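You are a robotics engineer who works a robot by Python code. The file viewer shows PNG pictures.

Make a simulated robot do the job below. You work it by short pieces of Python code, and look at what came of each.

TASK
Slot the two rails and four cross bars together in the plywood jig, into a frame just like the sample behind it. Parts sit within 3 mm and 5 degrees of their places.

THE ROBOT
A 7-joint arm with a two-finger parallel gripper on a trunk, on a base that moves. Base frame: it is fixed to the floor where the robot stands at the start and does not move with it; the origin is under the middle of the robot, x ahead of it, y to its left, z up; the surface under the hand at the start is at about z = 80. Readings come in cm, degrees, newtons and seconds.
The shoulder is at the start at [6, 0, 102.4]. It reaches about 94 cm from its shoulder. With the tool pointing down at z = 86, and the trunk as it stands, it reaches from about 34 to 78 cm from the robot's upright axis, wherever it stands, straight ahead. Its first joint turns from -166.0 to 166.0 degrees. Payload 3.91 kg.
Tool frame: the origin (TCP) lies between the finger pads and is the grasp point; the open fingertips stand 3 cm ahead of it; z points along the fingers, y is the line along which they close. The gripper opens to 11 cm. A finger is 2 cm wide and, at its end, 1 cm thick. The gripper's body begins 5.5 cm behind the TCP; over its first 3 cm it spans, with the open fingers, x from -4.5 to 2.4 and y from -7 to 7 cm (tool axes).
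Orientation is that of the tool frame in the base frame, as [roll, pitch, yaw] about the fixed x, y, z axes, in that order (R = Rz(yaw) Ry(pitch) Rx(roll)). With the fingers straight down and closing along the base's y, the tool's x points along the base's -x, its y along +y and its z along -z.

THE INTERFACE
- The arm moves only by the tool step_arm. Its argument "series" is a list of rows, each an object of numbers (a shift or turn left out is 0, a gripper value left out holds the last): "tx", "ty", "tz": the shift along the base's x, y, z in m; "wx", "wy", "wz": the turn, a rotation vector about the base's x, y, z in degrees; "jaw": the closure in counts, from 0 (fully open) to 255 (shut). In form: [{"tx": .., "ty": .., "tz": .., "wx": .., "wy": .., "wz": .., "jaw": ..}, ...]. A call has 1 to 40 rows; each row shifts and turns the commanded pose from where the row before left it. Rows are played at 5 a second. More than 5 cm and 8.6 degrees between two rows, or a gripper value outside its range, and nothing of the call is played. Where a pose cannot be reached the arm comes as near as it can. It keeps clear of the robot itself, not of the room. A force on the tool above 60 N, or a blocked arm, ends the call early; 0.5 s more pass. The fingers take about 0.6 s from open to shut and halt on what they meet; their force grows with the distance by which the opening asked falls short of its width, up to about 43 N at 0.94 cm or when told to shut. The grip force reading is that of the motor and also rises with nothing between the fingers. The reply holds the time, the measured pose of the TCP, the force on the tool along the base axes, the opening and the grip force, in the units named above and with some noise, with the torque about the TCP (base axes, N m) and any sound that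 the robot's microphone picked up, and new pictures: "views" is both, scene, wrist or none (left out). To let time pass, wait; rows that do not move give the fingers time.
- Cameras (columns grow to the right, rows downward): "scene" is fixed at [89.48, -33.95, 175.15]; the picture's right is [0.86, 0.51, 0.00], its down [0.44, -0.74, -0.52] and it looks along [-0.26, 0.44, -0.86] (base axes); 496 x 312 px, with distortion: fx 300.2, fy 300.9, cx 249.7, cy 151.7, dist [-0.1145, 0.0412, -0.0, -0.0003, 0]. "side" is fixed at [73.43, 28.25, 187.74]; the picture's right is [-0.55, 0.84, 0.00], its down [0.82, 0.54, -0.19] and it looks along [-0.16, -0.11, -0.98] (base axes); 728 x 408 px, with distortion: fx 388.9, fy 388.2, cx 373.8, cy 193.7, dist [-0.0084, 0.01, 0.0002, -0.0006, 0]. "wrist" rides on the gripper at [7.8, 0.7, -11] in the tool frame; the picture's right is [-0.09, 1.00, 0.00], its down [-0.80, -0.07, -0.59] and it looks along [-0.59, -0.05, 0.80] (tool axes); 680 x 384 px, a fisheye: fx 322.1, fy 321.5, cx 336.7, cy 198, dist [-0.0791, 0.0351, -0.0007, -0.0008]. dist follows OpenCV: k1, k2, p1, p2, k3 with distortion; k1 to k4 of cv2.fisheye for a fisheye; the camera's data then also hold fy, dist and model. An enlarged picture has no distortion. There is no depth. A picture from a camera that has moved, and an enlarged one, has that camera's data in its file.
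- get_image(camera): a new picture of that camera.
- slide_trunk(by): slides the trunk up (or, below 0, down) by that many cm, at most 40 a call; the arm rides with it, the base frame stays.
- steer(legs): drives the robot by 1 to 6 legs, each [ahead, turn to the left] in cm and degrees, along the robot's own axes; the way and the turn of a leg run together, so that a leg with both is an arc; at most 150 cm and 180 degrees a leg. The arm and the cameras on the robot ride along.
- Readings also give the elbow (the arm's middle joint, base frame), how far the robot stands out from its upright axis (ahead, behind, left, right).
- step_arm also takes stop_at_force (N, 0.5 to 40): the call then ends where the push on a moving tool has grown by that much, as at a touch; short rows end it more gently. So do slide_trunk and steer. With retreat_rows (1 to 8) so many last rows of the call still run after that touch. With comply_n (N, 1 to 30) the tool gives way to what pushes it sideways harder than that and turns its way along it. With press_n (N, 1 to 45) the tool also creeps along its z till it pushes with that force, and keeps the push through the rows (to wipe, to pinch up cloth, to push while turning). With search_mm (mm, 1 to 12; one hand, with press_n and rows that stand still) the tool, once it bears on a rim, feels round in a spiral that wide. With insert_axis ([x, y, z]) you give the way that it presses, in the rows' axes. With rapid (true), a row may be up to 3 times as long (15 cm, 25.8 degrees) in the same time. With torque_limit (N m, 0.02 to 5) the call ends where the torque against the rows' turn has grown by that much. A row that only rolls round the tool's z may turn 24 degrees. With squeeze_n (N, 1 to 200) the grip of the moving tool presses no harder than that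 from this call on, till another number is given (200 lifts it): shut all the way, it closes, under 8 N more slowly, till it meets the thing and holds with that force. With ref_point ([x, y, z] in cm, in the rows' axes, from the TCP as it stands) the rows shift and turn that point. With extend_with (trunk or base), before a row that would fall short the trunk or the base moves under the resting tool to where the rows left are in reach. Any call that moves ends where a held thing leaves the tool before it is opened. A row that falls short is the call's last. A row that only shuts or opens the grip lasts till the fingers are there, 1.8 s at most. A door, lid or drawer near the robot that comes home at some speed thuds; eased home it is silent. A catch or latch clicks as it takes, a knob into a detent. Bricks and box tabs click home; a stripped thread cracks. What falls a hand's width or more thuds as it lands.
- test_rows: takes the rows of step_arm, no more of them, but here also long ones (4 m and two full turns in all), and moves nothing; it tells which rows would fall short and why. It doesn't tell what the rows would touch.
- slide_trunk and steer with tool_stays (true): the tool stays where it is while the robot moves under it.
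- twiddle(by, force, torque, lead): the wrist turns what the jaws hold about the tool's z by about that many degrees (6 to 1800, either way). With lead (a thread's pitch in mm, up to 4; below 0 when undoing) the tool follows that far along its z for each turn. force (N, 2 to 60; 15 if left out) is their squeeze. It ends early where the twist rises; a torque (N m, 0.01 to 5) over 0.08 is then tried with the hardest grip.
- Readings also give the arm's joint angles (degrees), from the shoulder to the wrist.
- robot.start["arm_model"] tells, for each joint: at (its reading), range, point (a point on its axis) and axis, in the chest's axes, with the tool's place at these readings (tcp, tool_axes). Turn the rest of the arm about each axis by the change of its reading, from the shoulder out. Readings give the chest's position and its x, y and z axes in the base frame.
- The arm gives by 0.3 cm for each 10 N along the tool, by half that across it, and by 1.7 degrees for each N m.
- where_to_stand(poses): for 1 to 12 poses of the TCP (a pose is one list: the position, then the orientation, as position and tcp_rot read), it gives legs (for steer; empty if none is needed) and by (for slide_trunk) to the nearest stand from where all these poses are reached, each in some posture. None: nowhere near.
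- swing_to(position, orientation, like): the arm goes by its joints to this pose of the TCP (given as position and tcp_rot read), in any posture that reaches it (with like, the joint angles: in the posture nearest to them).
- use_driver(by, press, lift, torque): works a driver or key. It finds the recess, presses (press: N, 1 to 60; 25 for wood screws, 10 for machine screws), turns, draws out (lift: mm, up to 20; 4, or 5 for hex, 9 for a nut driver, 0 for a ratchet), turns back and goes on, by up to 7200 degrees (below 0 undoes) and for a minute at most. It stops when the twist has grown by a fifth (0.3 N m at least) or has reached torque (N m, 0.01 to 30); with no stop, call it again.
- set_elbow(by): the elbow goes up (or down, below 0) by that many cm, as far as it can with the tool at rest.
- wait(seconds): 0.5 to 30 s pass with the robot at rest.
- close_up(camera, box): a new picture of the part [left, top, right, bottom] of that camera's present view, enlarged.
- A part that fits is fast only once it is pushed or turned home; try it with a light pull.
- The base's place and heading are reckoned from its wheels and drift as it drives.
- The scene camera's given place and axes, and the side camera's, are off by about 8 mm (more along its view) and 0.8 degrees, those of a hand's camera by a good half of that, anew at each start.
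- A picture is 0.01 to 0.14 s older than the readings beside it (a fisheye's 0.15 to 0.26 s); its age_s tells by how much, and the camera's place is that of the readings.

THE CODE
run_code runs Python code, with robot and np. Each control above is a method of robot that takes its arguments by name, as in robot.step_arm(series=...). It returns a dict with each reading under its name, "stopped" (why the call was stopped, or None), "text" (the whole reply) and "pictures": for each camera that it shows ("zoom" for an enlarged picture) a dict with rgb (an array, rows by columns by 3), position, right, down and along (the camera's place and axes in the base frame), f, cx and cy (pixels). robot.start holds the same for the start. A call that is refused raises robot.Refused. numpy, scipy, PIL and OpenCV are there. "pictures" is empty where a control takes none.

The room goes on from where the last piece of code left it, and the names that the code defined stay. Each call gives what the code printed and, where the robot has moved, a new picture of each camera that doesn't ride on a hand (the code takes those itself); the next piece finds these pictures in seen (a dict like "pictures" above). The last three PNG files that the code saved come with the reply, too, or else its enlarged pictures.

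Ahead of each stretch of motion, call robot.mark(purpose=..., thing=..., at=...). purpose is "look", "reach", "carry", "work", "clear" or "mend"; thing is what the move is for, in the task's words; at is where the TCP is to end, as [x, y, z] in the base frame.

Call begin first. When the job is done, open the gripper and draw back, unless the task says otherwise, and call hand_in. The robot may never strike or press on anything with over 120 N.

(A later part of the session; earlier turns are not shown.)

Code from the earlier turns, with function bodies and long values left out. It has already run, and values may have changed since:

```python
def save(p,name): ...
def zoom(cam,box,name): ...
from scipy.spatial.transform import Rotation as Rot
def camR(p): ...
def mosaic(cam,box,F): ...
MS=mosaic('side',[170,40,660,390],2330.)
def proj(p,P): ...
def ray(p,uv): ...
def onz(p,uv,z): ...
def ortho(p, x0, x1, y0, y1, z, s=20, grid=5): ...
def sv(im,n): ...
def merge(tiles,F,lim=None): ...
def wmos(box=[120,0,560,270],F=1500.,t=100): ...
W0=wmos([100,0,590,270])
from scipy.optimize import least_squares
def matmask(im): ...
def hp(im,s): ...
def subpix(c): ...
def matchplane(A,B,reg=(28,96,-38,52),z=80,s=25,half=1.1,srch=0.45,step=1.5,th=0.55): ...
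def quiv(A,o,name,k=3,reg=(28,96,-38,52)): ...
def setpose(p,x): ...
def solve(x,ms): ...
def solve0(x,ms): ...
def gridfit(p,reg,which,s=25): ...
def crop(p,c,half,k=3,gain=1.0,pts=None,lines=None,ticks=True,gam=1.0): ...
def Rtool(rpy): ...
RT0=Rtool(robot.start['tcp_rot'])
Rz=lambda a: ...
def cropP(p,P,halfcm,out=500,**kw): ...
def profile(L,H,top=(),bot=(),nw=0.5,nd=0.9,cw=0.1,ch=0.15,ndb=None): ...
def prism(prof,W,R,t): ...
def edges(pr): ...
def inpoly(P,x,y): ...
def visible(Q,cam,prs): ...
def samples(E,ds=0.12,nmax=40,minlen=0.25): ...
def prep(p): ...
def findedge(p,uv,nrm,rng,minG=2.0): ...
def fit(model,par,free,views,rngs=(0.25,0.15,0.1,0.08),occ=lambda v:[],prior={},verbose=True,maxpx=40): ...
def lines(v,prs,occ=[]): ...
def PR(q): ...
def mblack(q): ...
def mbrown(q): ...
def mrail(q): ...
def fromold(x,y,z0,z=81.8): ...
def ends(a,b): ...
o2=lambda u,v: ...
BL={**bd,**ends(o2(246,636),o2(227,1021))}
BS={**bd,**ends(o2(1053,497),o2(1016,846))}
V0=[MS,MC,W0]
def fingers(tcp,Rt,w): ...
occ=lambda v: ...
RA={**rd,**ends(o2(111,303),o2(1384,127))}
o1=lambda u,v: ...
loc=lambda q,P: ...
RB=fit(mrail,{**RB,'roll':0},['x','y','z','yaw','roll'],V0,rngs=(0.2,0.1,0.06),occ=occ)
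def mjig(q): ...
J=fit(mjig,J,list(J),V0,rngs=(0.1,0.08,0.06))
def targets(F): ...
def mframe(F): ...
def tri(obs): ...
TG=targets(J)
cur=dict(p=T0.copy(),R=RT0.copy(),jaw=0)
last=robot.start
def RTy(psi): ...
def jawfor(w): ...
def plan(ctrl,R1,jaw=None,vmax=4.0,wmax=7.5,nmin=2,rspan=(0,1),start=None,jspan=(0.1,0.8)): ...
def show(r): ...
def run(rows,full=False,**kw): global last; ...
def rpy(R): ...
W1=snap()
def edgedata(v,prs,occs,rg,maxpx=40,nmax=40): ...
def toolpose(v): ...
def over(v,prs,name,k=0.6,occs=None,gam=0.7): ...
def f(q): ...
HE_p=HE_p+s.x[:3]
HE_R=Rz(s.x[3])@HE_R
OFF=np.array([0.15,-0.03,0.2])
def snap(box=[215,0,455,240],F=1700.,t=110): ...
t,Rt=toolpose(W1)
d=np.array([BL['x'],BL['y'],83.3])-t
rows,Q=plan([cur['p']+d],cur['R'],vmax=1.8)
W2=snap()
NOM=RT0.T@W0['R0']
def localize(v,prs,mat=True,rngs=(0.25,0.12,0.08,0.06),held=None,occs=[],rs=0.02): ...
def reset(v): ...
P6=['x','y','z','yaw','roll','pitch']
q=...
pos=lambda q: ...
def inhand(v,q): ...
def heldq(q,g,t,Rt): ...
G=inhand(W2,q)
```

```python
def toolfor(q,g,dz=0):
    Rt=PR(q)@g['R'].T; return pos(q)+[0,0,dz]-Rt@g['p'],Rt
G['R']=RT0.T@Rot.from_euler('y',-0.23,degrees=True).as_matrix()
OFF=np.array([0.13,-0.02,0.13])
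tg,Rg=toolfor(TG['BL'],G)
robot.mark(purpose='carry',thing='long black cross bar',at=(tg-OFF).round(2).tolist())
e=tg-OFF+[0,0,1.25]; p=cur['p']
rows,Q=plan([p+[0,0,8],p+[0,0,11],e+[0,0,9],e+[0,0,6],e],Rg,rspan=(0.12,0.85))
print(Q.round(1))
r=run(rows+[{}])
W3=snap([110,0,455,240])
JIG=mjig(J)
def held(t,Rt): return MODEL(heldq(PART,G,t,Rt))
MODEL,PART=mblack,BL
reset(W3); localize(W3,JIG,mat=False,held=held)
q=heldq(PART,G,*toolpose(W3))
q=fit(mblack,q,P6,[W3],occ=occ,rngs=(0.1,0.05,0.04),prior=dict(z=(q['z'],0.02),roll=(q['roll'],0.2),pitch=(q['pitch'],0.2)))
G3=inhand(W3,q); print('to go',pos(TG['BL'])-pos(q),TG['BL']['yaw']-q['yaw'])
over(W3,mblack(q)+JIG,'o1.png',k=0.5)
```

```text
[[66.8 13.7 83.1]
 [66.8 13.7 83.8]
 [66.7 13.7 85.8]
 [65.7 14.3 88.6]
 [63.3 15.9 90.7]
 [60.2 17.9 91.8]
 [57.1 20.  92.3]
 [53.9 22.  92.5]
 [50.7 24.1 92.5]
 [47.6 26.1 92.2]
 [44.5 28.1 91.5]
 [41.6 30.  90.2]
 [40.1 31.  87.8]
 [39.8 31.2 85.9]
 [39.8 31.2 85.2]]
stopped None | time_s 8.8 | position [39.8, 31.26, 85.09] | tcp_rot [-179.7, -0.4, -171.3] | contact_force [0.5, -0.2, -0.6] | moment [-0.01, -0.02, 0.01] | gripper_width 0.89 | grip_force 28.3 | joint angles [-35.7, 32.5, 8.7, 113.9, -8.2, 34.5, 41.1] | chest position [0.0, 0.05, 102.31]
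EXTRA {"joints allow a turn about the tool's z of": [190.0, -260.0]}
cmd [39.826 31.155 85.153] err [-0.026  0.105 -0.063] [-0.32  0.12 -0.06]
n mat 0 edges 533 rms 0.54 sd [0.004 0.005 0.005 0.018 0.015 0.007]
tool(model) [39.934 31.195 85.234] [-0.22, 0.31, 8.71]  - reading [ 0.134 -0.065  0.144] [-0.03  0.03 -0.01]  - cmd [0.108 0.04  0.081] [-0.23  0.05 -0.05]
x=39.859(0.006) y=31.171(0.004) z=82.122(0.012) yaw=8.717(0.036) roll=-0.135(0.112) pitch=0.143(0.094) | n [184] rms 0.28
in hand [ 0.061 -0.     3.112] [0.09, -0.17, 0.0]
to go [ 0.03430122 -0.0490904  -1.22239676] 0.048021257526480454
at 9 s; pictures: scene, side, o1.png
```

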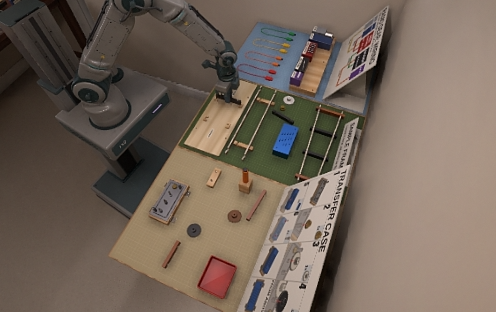

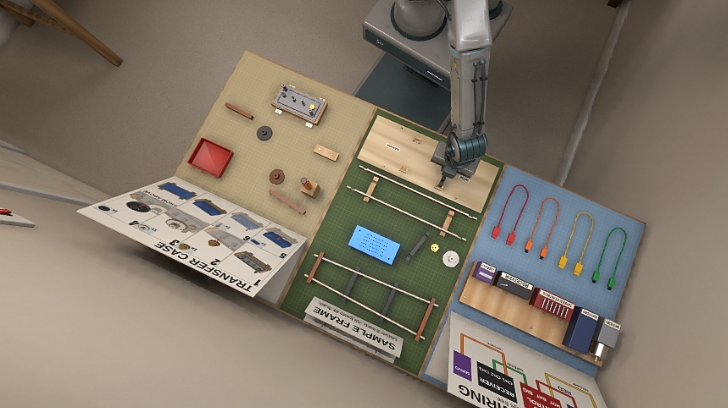

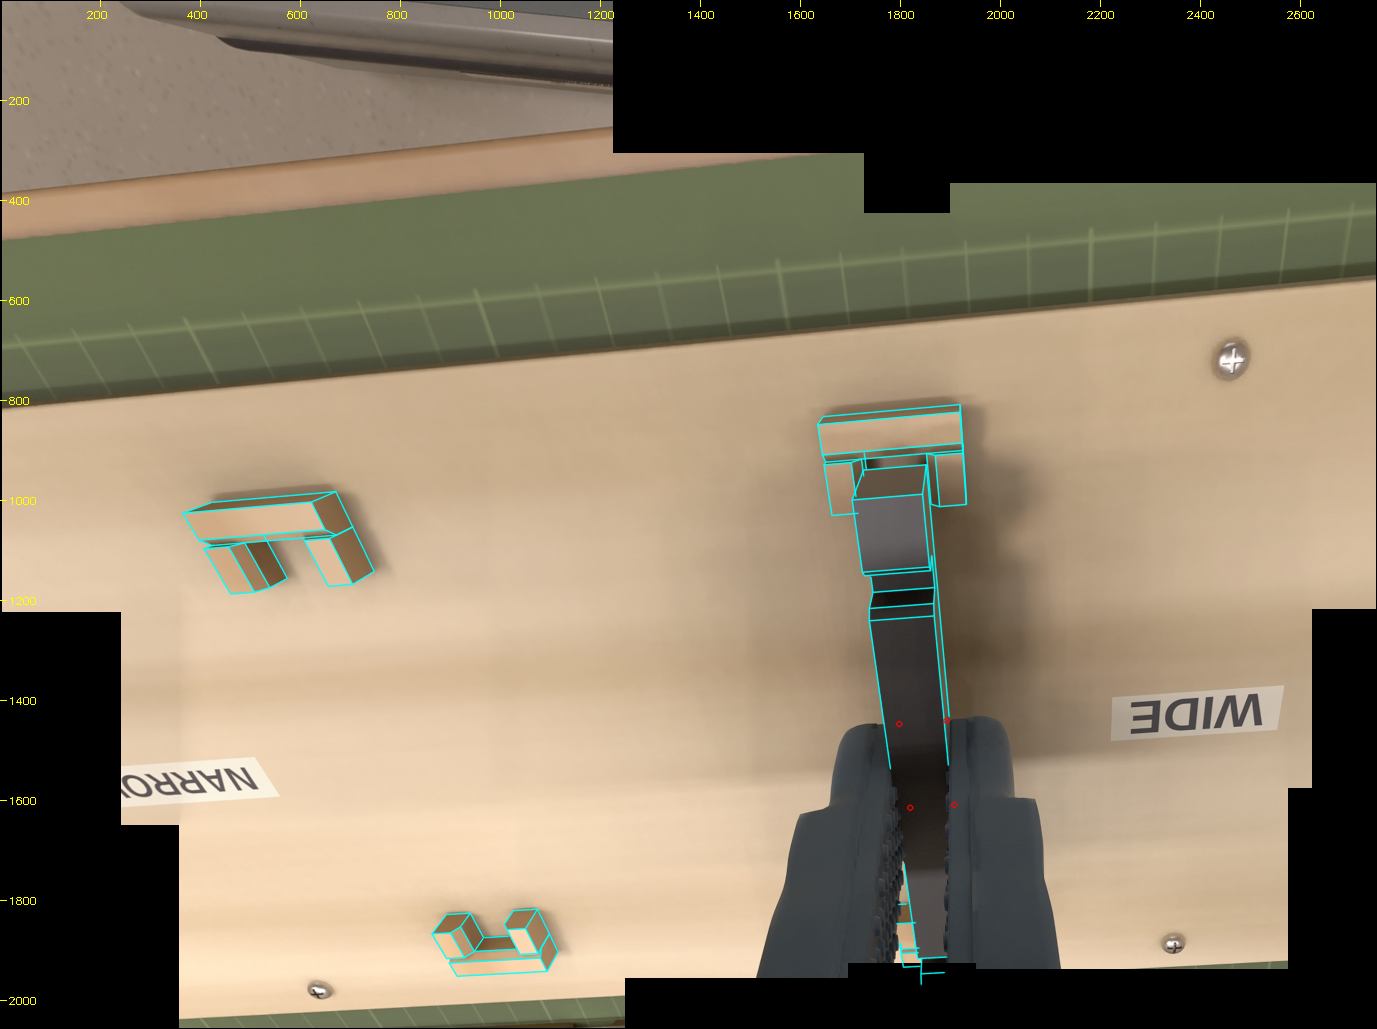

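```python
def lower(d,dyaw=0,extra=0.08,F=6,steps=(0.3,0.35,0.3),w=(0,0)):
    tot=-d[2]+extra; zs=list(steps); rem=tot-sum(zs); n=max(1,int(np.ceil(rem/0.22))); zs+=[rem/n]*n
    rows=[dict(tz=-z/100) for z in zs]; rows[0].update(tx=float(d[0]/100),ty=float(d[1]/100),wz=float(dyaw),wx=float(w[0]),wy=float(w[1]))
    return run([{k:float(v) for k,v in r.items()} for r in rows],stop_at_force=F)
r=lower(pos(TG['BL'])-pos(q),0.04)
W4=snap([110,0,400,240])
def check(v,scene,target,mat=False,name='o1.png',k=0.5):
    reset(v); localize(v,scene,mat=mat,held=held)
    q=heldq(PART,G,*toolpose(v))
    q=fit(MODEL,q,P6,[v],occ=lambda v:v['occ']+scene,rngs=(0.1,0.05,0.04),prior=dict(z=(q['z'],0.02),roll=(q['roll'],0.2),pitch=(q['pitch'],0.2)))
    g=inhand(v,q); print('to go',(pos(target)-pos(q)).round(3),round((target['yaw']-q['yaw']+90)%180-90,3))
    over(v,MODEL(q)+scene,name,k=k); return q,g
q,g=check(W4,JIG,TG['BL'])
```

```text
stopped None | time_s 10.2 | position [39.84, 31.06, 83.89] | tcp_rot [-179.7, -0.4, -171.3] | contact_force [0.6, 0.0, 2.7] | moment [0.02, 0.04, 0.01] | gripper_width 0.89 | grip_force 28.6 | joint angles [-35.8, 33.8, 8.3, 114.0, -8.5, 33.1, 41.2] | chest position [-0.02, 0.04, 102.32]
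EXTRA {"joints allow a turn about the tool's z of": [190.0, -260.0]}
cmd [39.86  31.106 83.851] err [-0.02  -0.046  0.039] [-0.32  0.12 -0.1 ]
n mat 0 edges 512 rms 0.50 sd [0.004 0.005 0.005 0.018 0.014 0.008]
tool(model) [40.014 31.12  84.03 ] [-0.19, 0.38, 8.74]  - reading [0.174 0.06  0.14 ] [-0.01 -0.03  0.01]  - cmd [0.154 0.014 0.18 ] [-0.21  0.12 -0.07]
x=39.931(0.009) y=31.097(0.004) z=80.923(0.013) yaw=8.711(0.038) roll=-0.051(0.104) pitch=0.237(0.116) | n [179] rms 0.33
in hand [ 0.065 -0.     3.108] [0.13, -0.14, -0.03]
to go [-0.037  0.025 -0.023] 0.054
at 10 s; pictures: scene, side, o1.png
```

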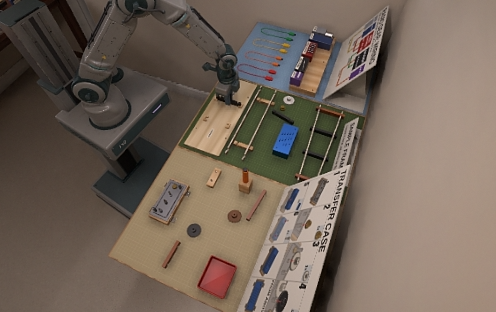

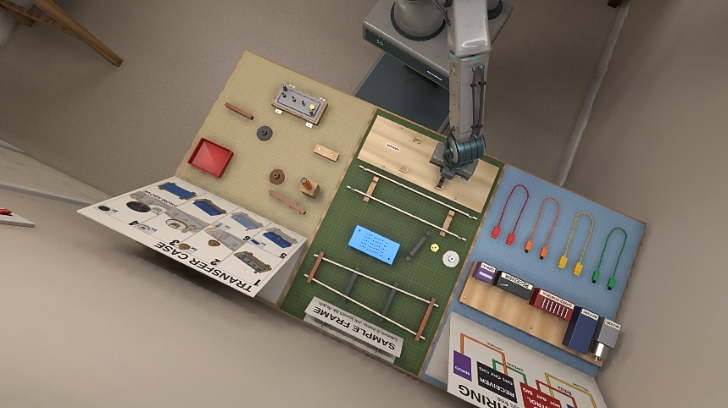

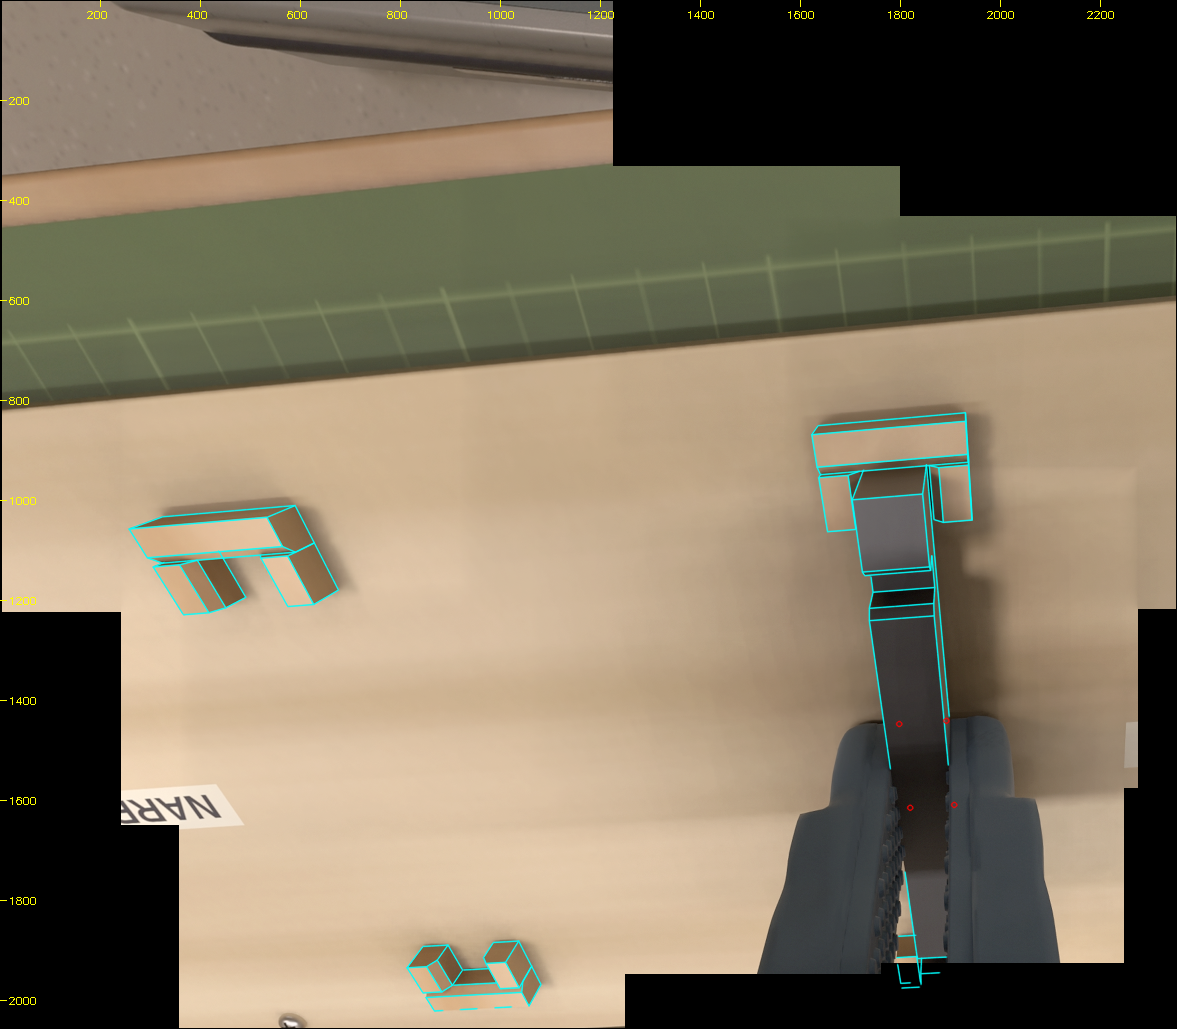

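```python
def release(thing,w=2.8,up=3.0):
    robot.mark(purpose='clear',thing=thing,at=(cur['p']+[0,0,up]).round(2).tolist())
    return run([dict(jaw=jawfor(w))]+[dict(tz=up*a/100) for a in(0.2,0.4,0.4)])
r=release('long black cross bar')
OFF=np.array([0.12,0.0,0.08])
e=pos(BS)+[0,0,3.3]-OFF; p=cur['p']
robot.mark(purpose='reach',thing='short black cross bar',at=e.round(2).tolist())
rows,Q=plan([p+[2,0,5],e+[-3,0,10],e+[0,0,10],e+[0,0,6],e],RTy(BS['yaw']),rspan=(0,0.75))
print(Q.round(1))
r=run(rows+[{}])
W5=snap()
reset(W5); localize(W5,mblack(BS)+mrail(RB)); g=inhand(W5,BS); over(W5,mblack(BS)+mrail(RB),'o1.png')
```

```text
stopped None | time_s 11.7 | position [39.86, 31.15, 86.93] | tcp_rot [-179.7, -0.4, -171.3] | contact_force [-0.1, -0.1, -0.6] | moment [-0.02, 0.02, 0.0] | gripper_width 2.79 | grip_force 0.1 | joint angles [-35.2, 30.5, 9.1, 113.6, -7.6, 36.9, 40.4] | chest position [0.0, 0.05, 102.31]
EXTRA {"joints allow a turn about the tool's z of": [190.0, -260.0]}
cmd [39.86  31.106 86.851] err [-0.     0.044  0.079] [-0.32  0.12 -0.1 ]
[[39.9 31.1 86.9]
 [40.4 31.2 87.7]
 [42.6 31.6 89.3]
 [46.1 32.3 90.6]
 [49.8 33.2 91.4]
 [53.5 34.  91.9]
 [57.3 34.9 91.9]
 [60.8 35.5 90.4]
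 [62.1 35.7 87. ]
 [62.2 35.7 84.2]
 [62.2 35.7 83.2]]
stopped None | time_s 14.1 | position [62.23, 35.77, 83.12] | tcp_rot [179.9, -0.2, 174.2] | contact_force [0.7, 0.9, 0.2] | moment [0.0, 0.01, 0.01] | gripper_width 2.79 | grip_force 0.1 | joint angles [-30.2, 59.5, 4.5, 61.5, -4.4, 59.3, 40.5] | chest position [-0.01, 0.05, 102.32]
EXTRA {"joints allow a turn about the tool's z of": [150.0, -240.0]}
cmd [62.195 35.734 83.22 ] err [ 0.035  0.036 -0.1  ] [ 0.12  0.19 -0.14]
n mat 48 edges 373 rms 0.54 sd [0.004 0.005 0.005 0.017 0.017 0.011]
tool(model) [62.423 35.709 83.398] [-0.04, 0.23, -5.79]  - reading [ 0.193 -0.061  0.278] [ 0.01  0.01 -0.07]  - cmd [ 0.228 -0.025  0.178] [-0.01  0.24 -0.14]
in hand [0.097 0.016 3.399] [0.04, -0.23, 0.14]
at 14 s; pictures: scene, side, o1.png
```

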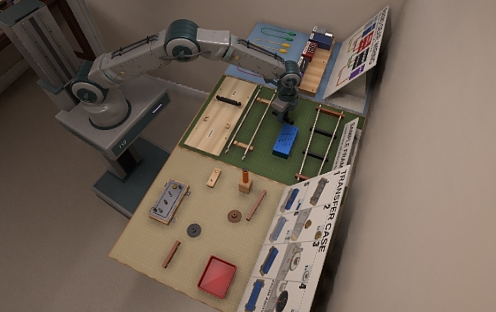

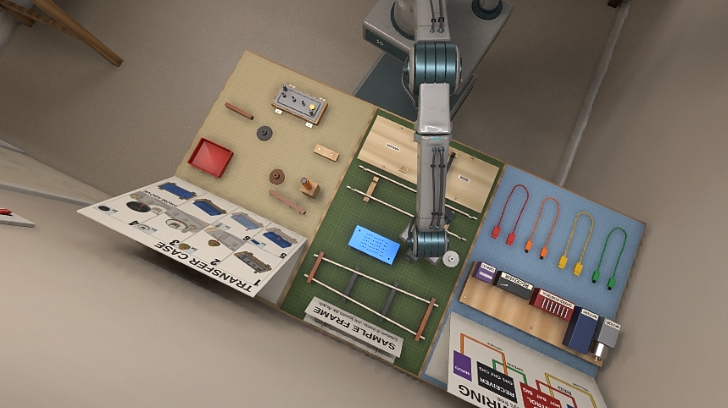

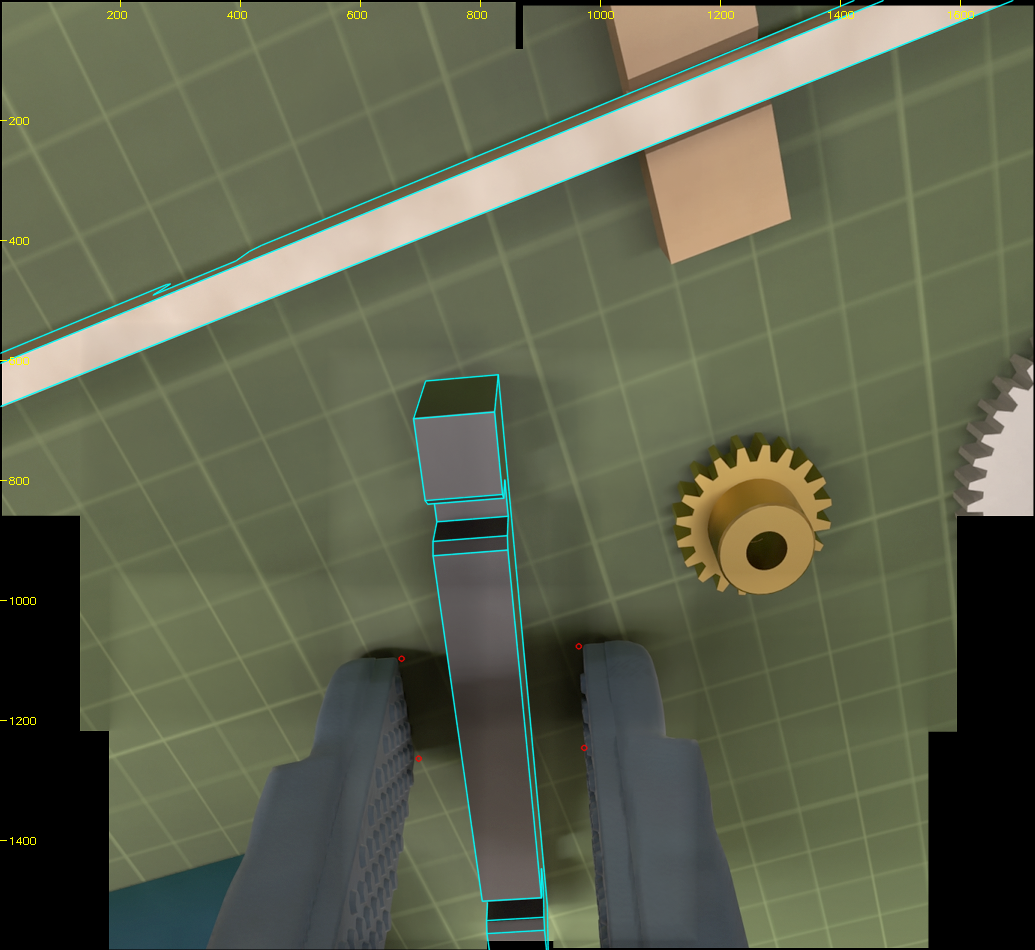

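```python
r=run([dict(jaw=255)])
W6=snap()
reset(W6); localize(W6,mrail(RB))
q=fit(mblack,dict(BS,roll=0,pitch=0),P6,[W6],occ=occ,rngs=(0.12,0.06,0.04),prior=dict(z=(80,0.01),roll=(0,0.2),pitch=(0,0.1)))
G=inhand(W6,q); MODEL,PART=mblack,BS
```

```text
stopped None | time_s 15.3 | position [62.27, 35.8, 83.1] | tcp_rot [-180.0, -0.2, 174.2] | contact_force [0.0, 0.6, 0.1] | moment [0.02, -0.04, -0.02] | gripper_width 0.9 | grip_force 28.7 | joint angles [-30.2, 59.6, 4.4, 61.3, -4.4, 59.4, 40.5] | chest position [0.0, 0.05, 102.31]
EXTRA {'mean force': [0.25, 0.05, 0.21], "joints allow a turn about the tool's z of": [150.0, -240.0]}
cmd [62.195 35.734 83.22 ] err [ 0.075  0.066 -0.12 ] [ 0.02  0.2  -0.14]
n mat 66 edges 80 rms 0.55 sd [0.004 0.006 0.005 0.018 0.018 0.012]
tool(model) [62.402 35.711 83.296] [-0.06, 0.2, -5.79]  - reading [ 0.132 -0.089  0.196] [ 0.03 -0.02 -0.06]  - cmd [ 0.207 -0.022  0.076] [-0.04  0.2  -0.14]
x=62.315(0.005) y=35.712(0.004) z=80.027(0.008) yaw=-5.696(0.037) roll=-0.012(0.122) pitch=-0.043(0.069) | n [191] rms 0.40
in hand [ 0.075 -0.005  3.27 ] [0.04, -0.24, 0.1]
at 15 s; pictures: scene, side, 186_zoom.png, 187_zoom.png, 188_zoom.png
```

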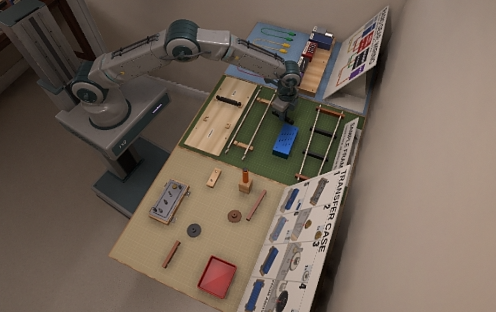

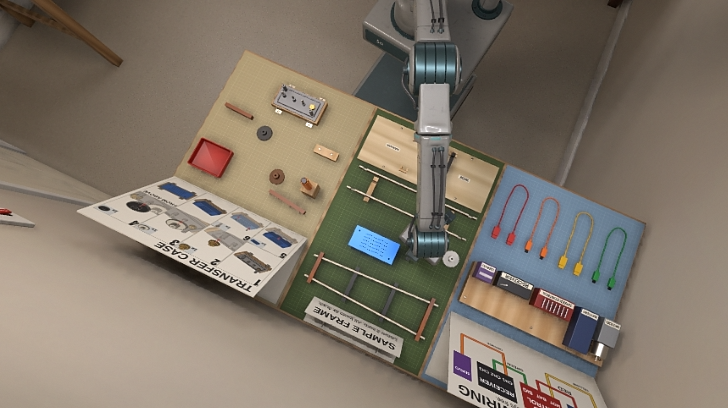

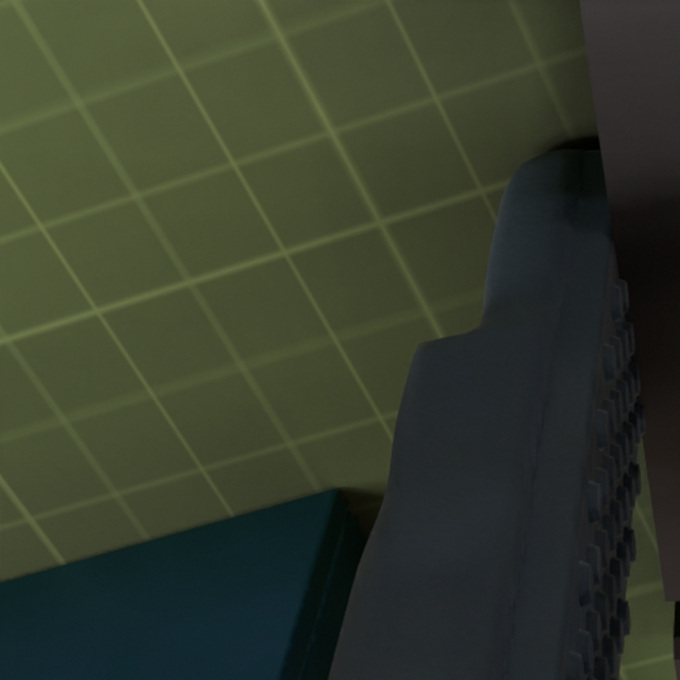

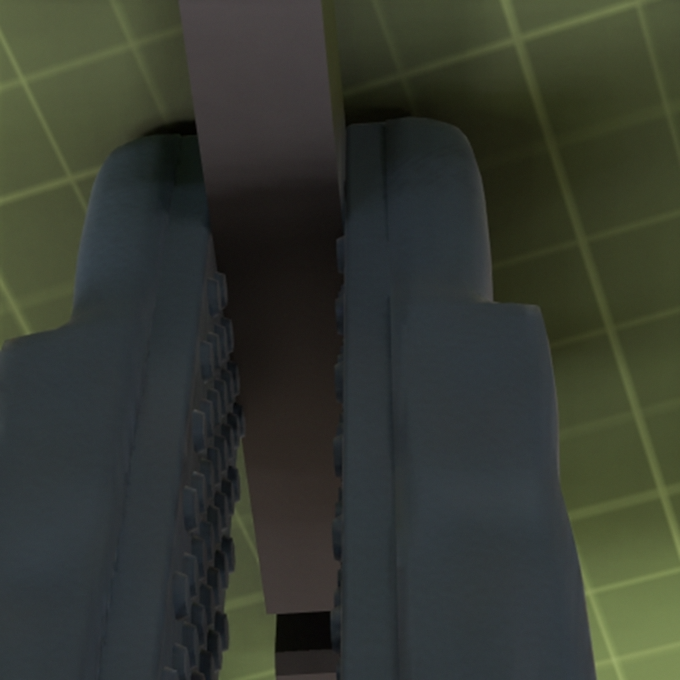

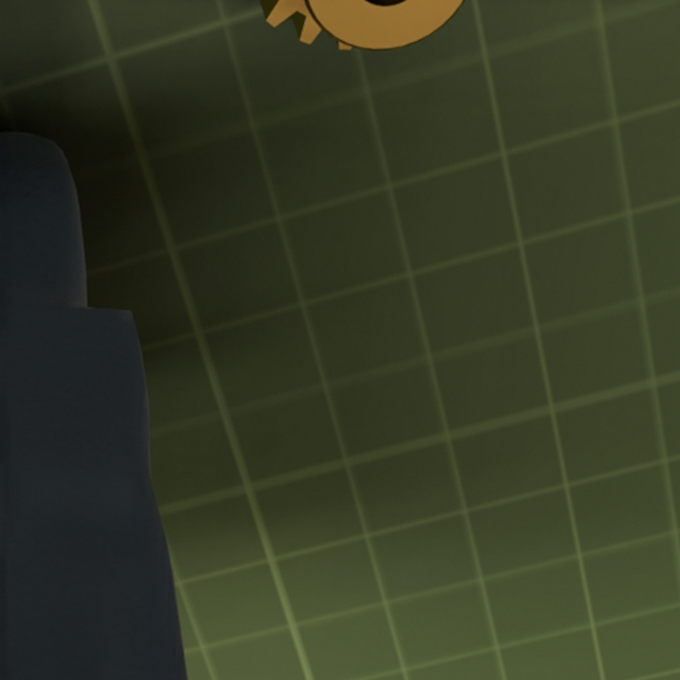

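```python
G['R']=RT0.T@Rot.from_euler('y',-0.15,degrees=True).as_matrix()
OFF=np.array([0.14,0.01,0.09])
tg,Rg=toolfor(TG['BS'],G)
robot.mark(purpose='carry',thing='short black cross bar',at=(tg-OFF).round(2).tolist())
e=tg-OFF+[0,0,1.25]; p=cur['p']
rows,Q=plan([p+[0,0,8],p+[0,0,11],e+[0,0,8],e+[0,0,6],e],Rg,rspan=(0.12,0.85))
r=run(rows+[{}])
W7=snap([270,0,560,240])
q,g=check(W7,JIG+mblack(dict(TG['BL'],x=39.931,y=31.097)),TG['BS'])
```

```text
stopped None | time_s 18.1 | position [41.39, 20.12, 85.26] | tcp_rot [-180.0, 0.0, -171.4] | contact_force [-0.2, -0.2, 0.2] | moment [-0.01, -0.01, -0.01] | gripper_width 0.9 | grip_force 27.8 | joint angles [-22.6, 27.0, 8.4, 124.3, -7.8, 29.2, 28.3] | chest position [0.0, 0.05, 102.26]
EXTRA {"joints allow a turn about the tool's z of": [210.0, -250.0]}
cmd [41.512 20.258 85.329] err [-0.122 -0.138 -0.069] [ 0.02 -0.15 -0.16]
n mat 0 edges 724 rms 0.57 sd [0.004 0.005 0.004 0.018 0.015 0.008]
tool(model) [41.612 20.203 85.474] [0.0, 0.08, 8.7]  - reading [0.222 0.083 0.214] [-0.01 -0.01 -0.01]  - cmd [ 0.1   -0.055  0.144] [ 0.01 -0.06 -0.07]
x=41.518(0.007) y=20.185(0.004) z=82.225(0.011) yaw=8.720(0.035) roll=0.074(0.114) pitch=-0.015(0.086) | n [192] rms 0.33
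in hand [ 9.100e-02 -3.000e-03  3.249e+00] [0.07, -0.1, 0.02]
to go [ 0.052  0.065 -1.325] 0.045
at 18 s; pictures: scene, side, o1.png
```

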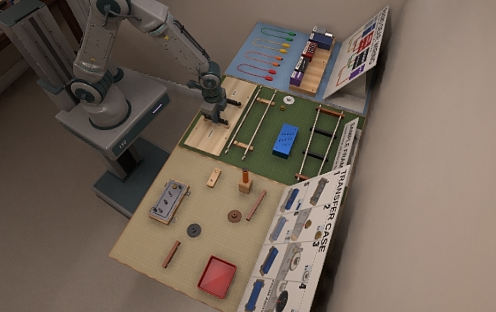

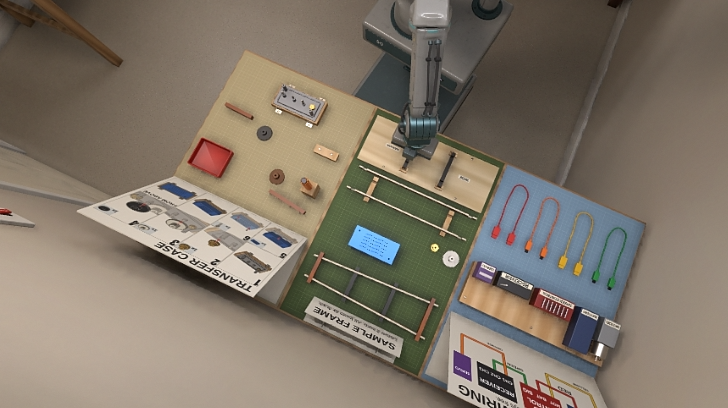

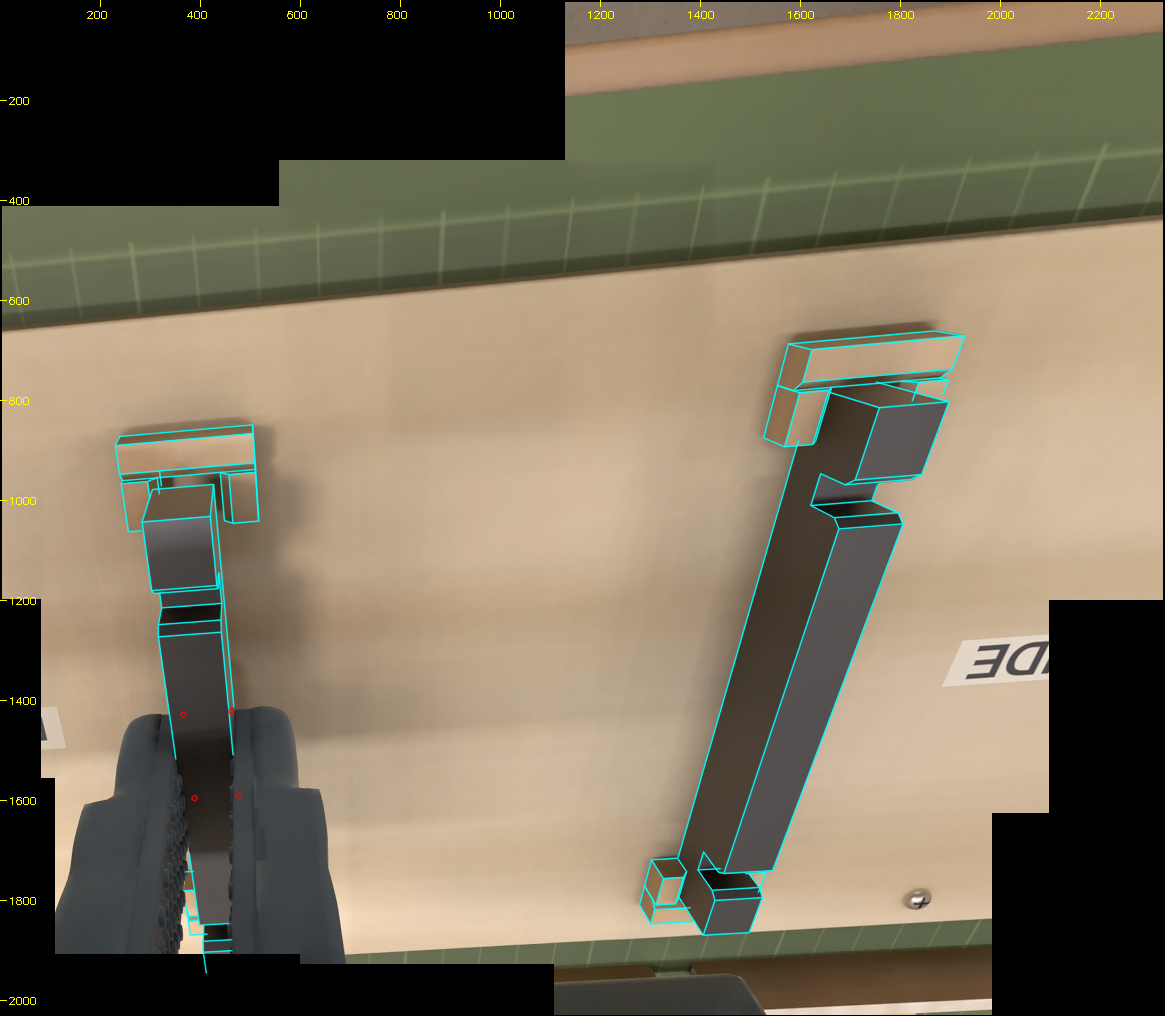

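```python
d=pos(TG['BS'])-pos(q); d[:2]*=0.6
r=lower(d,0.04,extra=0.04)
W8=snap([270,0,560,240])
q,g=check(W8,JIG+mblack(dict(TG['BL'],x=39.931,y=31.097)),TG['BS'],k=0.35)
```

```text
stopped None | time_s 19.4 | position [41.44, 20.34, 84.22] | tcp_rot [-179.9, 0.0, -171.4] | contact_force [0.0, -0.8, 2.4] | moment [0.0, 0.13, -0.01] | gripper_width 0.9 | grip_force 29.0 | joint angles [-23.0, 28.7, 7.9, 124.1, -8.3, 27.7, 28.6] | chest position [-0.01, 0.04, 102.26]
EXTRA {"joints allow a turn about the tool's z of": [210.0, -250.0]}
cmd [41.543 20.297 83.964] err [-0.103  0.043  0.256] [-0.08 -0.16 -0.2 ]
n mat 0 edges 693 rms 0.59 sd [0.004 0.005 0.004 0.018 0.015 0.008]
tool(model) [41.672 20.265 84.267] [-0.05, 0.05, 8.61]  - reading [ 0.232 -0.075  0.047] [-0.01 -0.02  0.06]  - cmd [ 0.129 -0.032  0.303] [-0.03 -0.11 -0.19]
x=41.577(0.009) y=20.246(0.003) z=81.021(0.012) yaw=8.624(0.036) roll=0.084(0.103) pitch=-0.025(0.103) | n [182] rms 0.31
in hand [ 9.300e-02 -2.000e-03  3.246e+00] [0.13, -0.07, 0.01]
to go [-0.007  0.004 -0.121] 0.141
at 19 s; pictures: scene, side, o1.png
```

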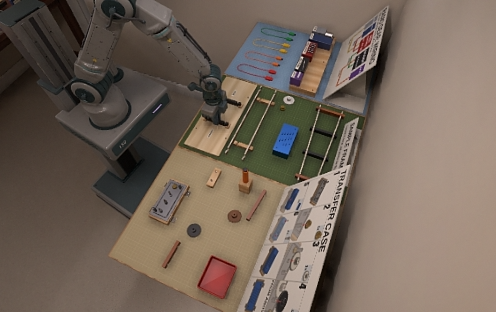

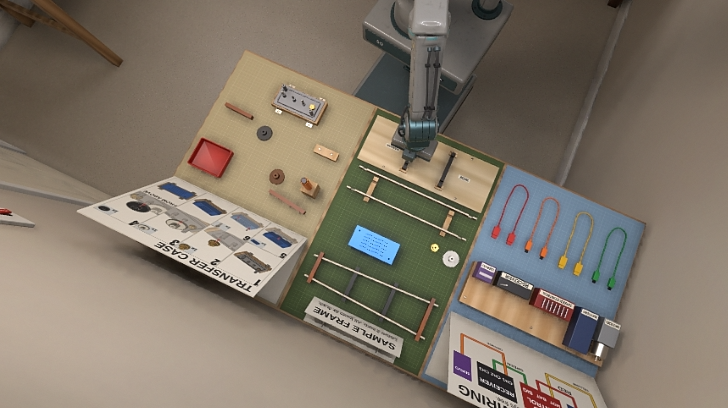

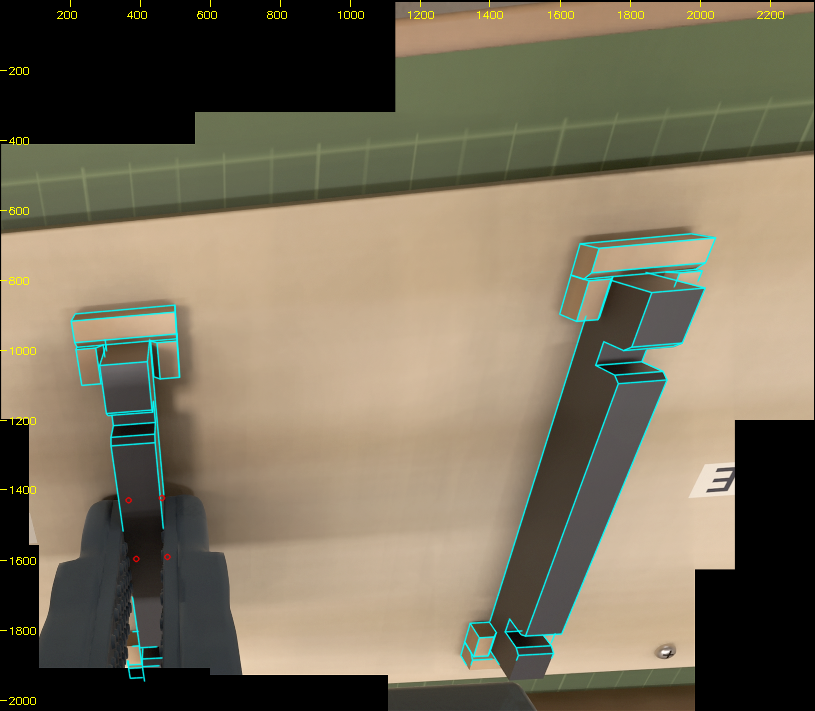

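```python
r=run([dict(tz=-0.0008),dict(tz=-0.0007),{},{}],stop_at_force=10)
W9=snap([270,0,560,240])
q,g=check(W9,JIG+mblack(dict(TG['BL'],x=39.931,y=31.097)),TG['BS'],k=0.35)
sv(cropP(W9,loc(TG['BS'],[-4.5,0,0.7]),2,out=700,gam=0.7),'o2.png')
```

```text
stopped None | time_s 20.4 | position [41.44, 20.34, 84.21] | tcp_rot [-180.0, -0.1, -171.4] | contact_force [0.0, 0.1, 6.8] | moment [-0.01, 0.13, 0.03] | gripper_width 0.9 | grip_force 28.5 | joint angles [-22.9, 28.8, 8.0, 124.0, -8.2, 27.8, 28.5] | chest position [-0.03, 0.03, 102.26]
EXTRA {'mean force': [-0.13, -0.07, 6.09], "joints allow a turn about the tool's z of": [210.0, -250.0]}
cmd [41.543 20.297 83.814] err [-0.103  0.043  0.396] [ 0.01 -0.05 -0.2 ]
n mat 0 edges 683 rms 0.59 sd [0.004 0.005 0.004 0.018 0.015 0.008]
tool(model) [41.687 20.272 84.161] [-0.02, 0.16, 8.64]  - reading [ 0.247 -0.068 -0.049] [-0.03  0.    0.08]  - cmd [ 0.144 -0.024  0.347] [-0.02  0.01 -0.16]
x=41.586(0.009) y=20.254(0.003) z=80.914(0.012) yaw=8.652(0.036) roll=0.101(0.102) pitch=0.090(0.103) | n [181] rms 0.26
in hand [ 9.300e-02 -2.000e-03  3.247e+00] [0.12, -0.08, 0.01]
to go [-0.016 -0.003 -0.014] 0.113
at 20 s; pictures: scene, side, o1.png, o2.png
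```

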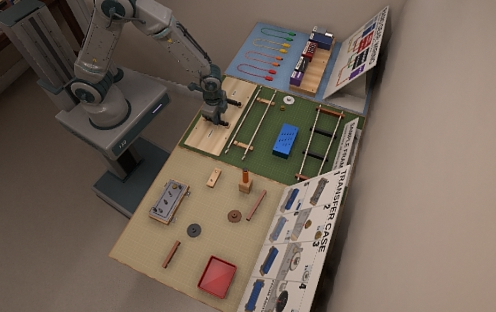

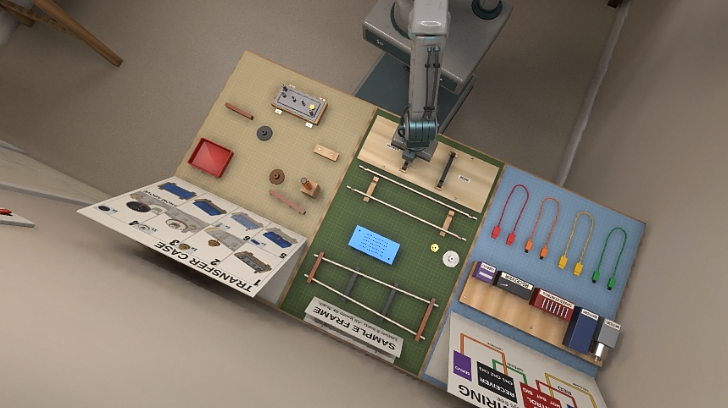

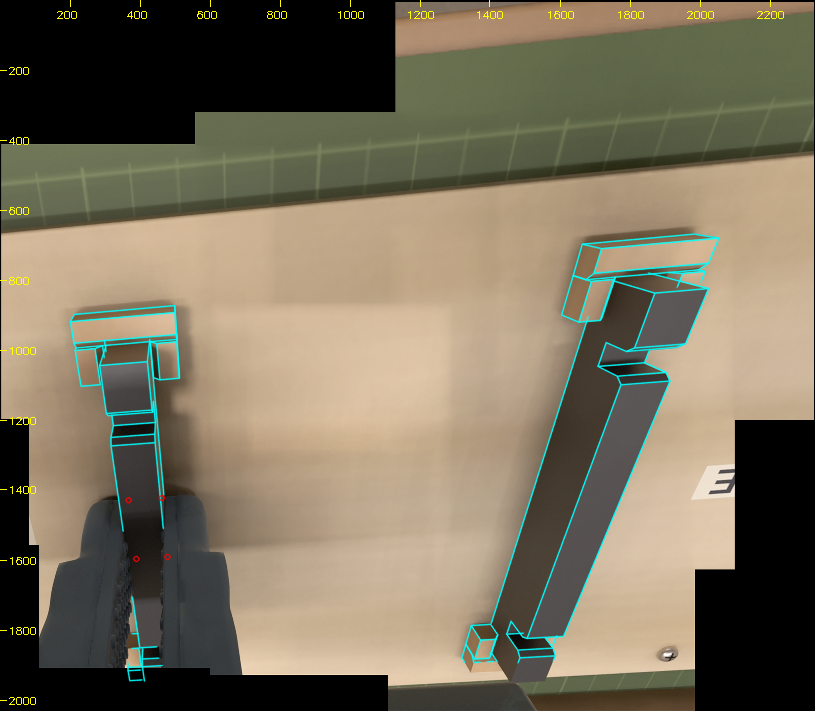

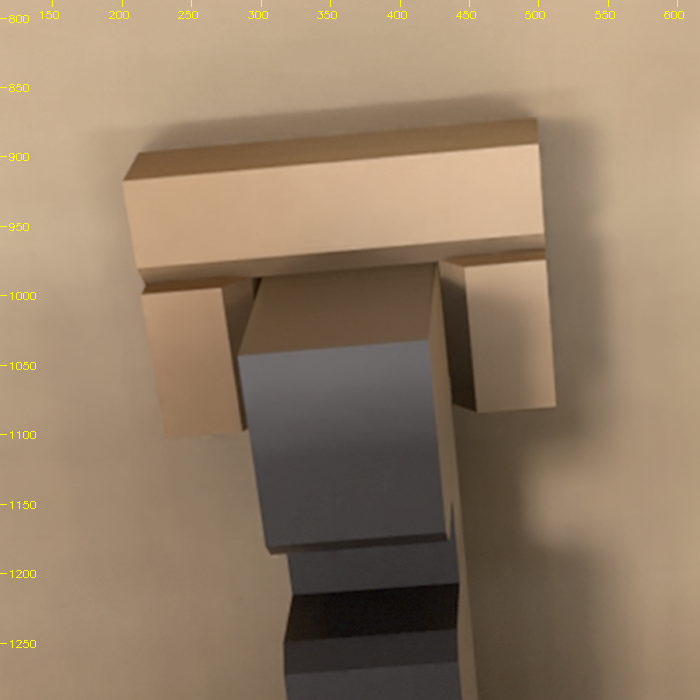

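```python
PL=dict(BS=dict(TG['BS'],x=41.586,y=20.254,yaw=8.65),BL=dict(TG['BL'],x=39.931,y=31.097,yaw=8.71))
def mboard(q): return [prism(profile(q['L'],q['H']),q['W'],PR(q),pos(q))]
BD=fit(mboard,dict(x=J['x'],y=J['y'],z=80,yaw=J['yaw'],L=14.4,W=38,H=0.9),['x','y','yaw','L','W','H'],V0)
print('rail in board frame',(pos(RA)-pos(BD))@PR(BD),BD['L']/2)
r=release('short black cross bar',up=3.6)
OFF=np.array([0.14,-0.01,0.12])
robot.mark(purpose='reach',thing='first rail',at=(pos(RA)+[0,0,3.5]-OFF).round(2).tolist())
e=pos(RA)+[0,0,5.7]-OFF; p=cur['p']
rows,Q=plan([p+[1,1,3],e+[0,0,6],e+[0,0,3],e],RTy(RA['yaw']),rspan=(0,0.95),jaw=jawfor(1.35),wmax=8.4,jspan=(0.3,0.8))
print(len(rows))
r=run(rows+[{},{}])
W10=snap([190,0,480,240])
reset(W10); localize(W10,mrail(RA)+mrail(RB)+JIG+mblack(PL['BS'])+mblack(PL['BL'])); g=inhand(W10,RA); over(W10,mrail(RA)+mrail(RB)+JIG+mblack(PL['BS'])+mblack(PL['BL'])+mboard(BD),'o1.png')
```

```text
x=40.730(0.001) y=25.686(0.002) yaw=8.769(0.005) L=14.385(0.002) W=37.992(0.004) H=0.860(0.004) | n [212, 260, 201] rms 0.53
rail in board frame [9.23104898 0.58326818 0.        ] 7.192343599136548
stopped None | time_s 22.3 | position [41.44, 20.23, 87.44] | tcp_rot [-180.0, 0.0, -171.4] | contact_force [0.2, 0.0, 0.5] | moment [-0.03, 0.02, 0.03] | gripper_width 2.78 | grip_force 0.1 | joint angles [-22.1, 24.2, 9.0, 123.6, -6.9, 32.7, 27.6] | chest position [-0.01, 0.04, 102.26]
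EXTRA {"joints allow a turn about the tool's z of": [210.0, -250.0]}
cmd [41.543 20.297 87.414] err [-0.103 -0.067  0.026] [ 0.02 -0.15 -0.2 ]
15
stopped None | time_s 25.8 | position [49.65, 27.74, 85.68] | tcp_rot [-180.0, -0.2, -81.6] | contact_force [0.6, -0.3, 0.4] | moment [0.0, 0.01, 0.02] | gripper_width 1.29 | grip_force 0.0 | joint angles [-11.7, 40.6, 28.1, 102.1, -26.4, 43.9, -45.0] | chest position [-0.01, 0.04, 102.26]
EXTRA {'mean force': [0.29, -0.01, 0.0], "joints allow a turn about the tool's z of": [290.0, -150.0]}
cmd [49.624 27.68  85.58 ] err [0.026 0.06  0.1  ] [-0.2  -0.03 -0.05]
n mat 68 edges 817 rms 0.55 sd [0.004 0.004 0.003 0.014 0.013 0.006]
tool(model) [49.823 27.69  85.73 ] [-0.14, 0.08, 98.54]  - reading [ 0.173 -0.05   0.05 ] [-0.   -0.01 -0.  ]  - cmd [0.198 0.011 0.15 ] [-0.06 -0.15  0.09]
in hand [4.00e-03 7.50e-02 5.73e+00] [0.14, -0.08, -0.09]
at 26 s; pictures: scene, side, o1.png
```

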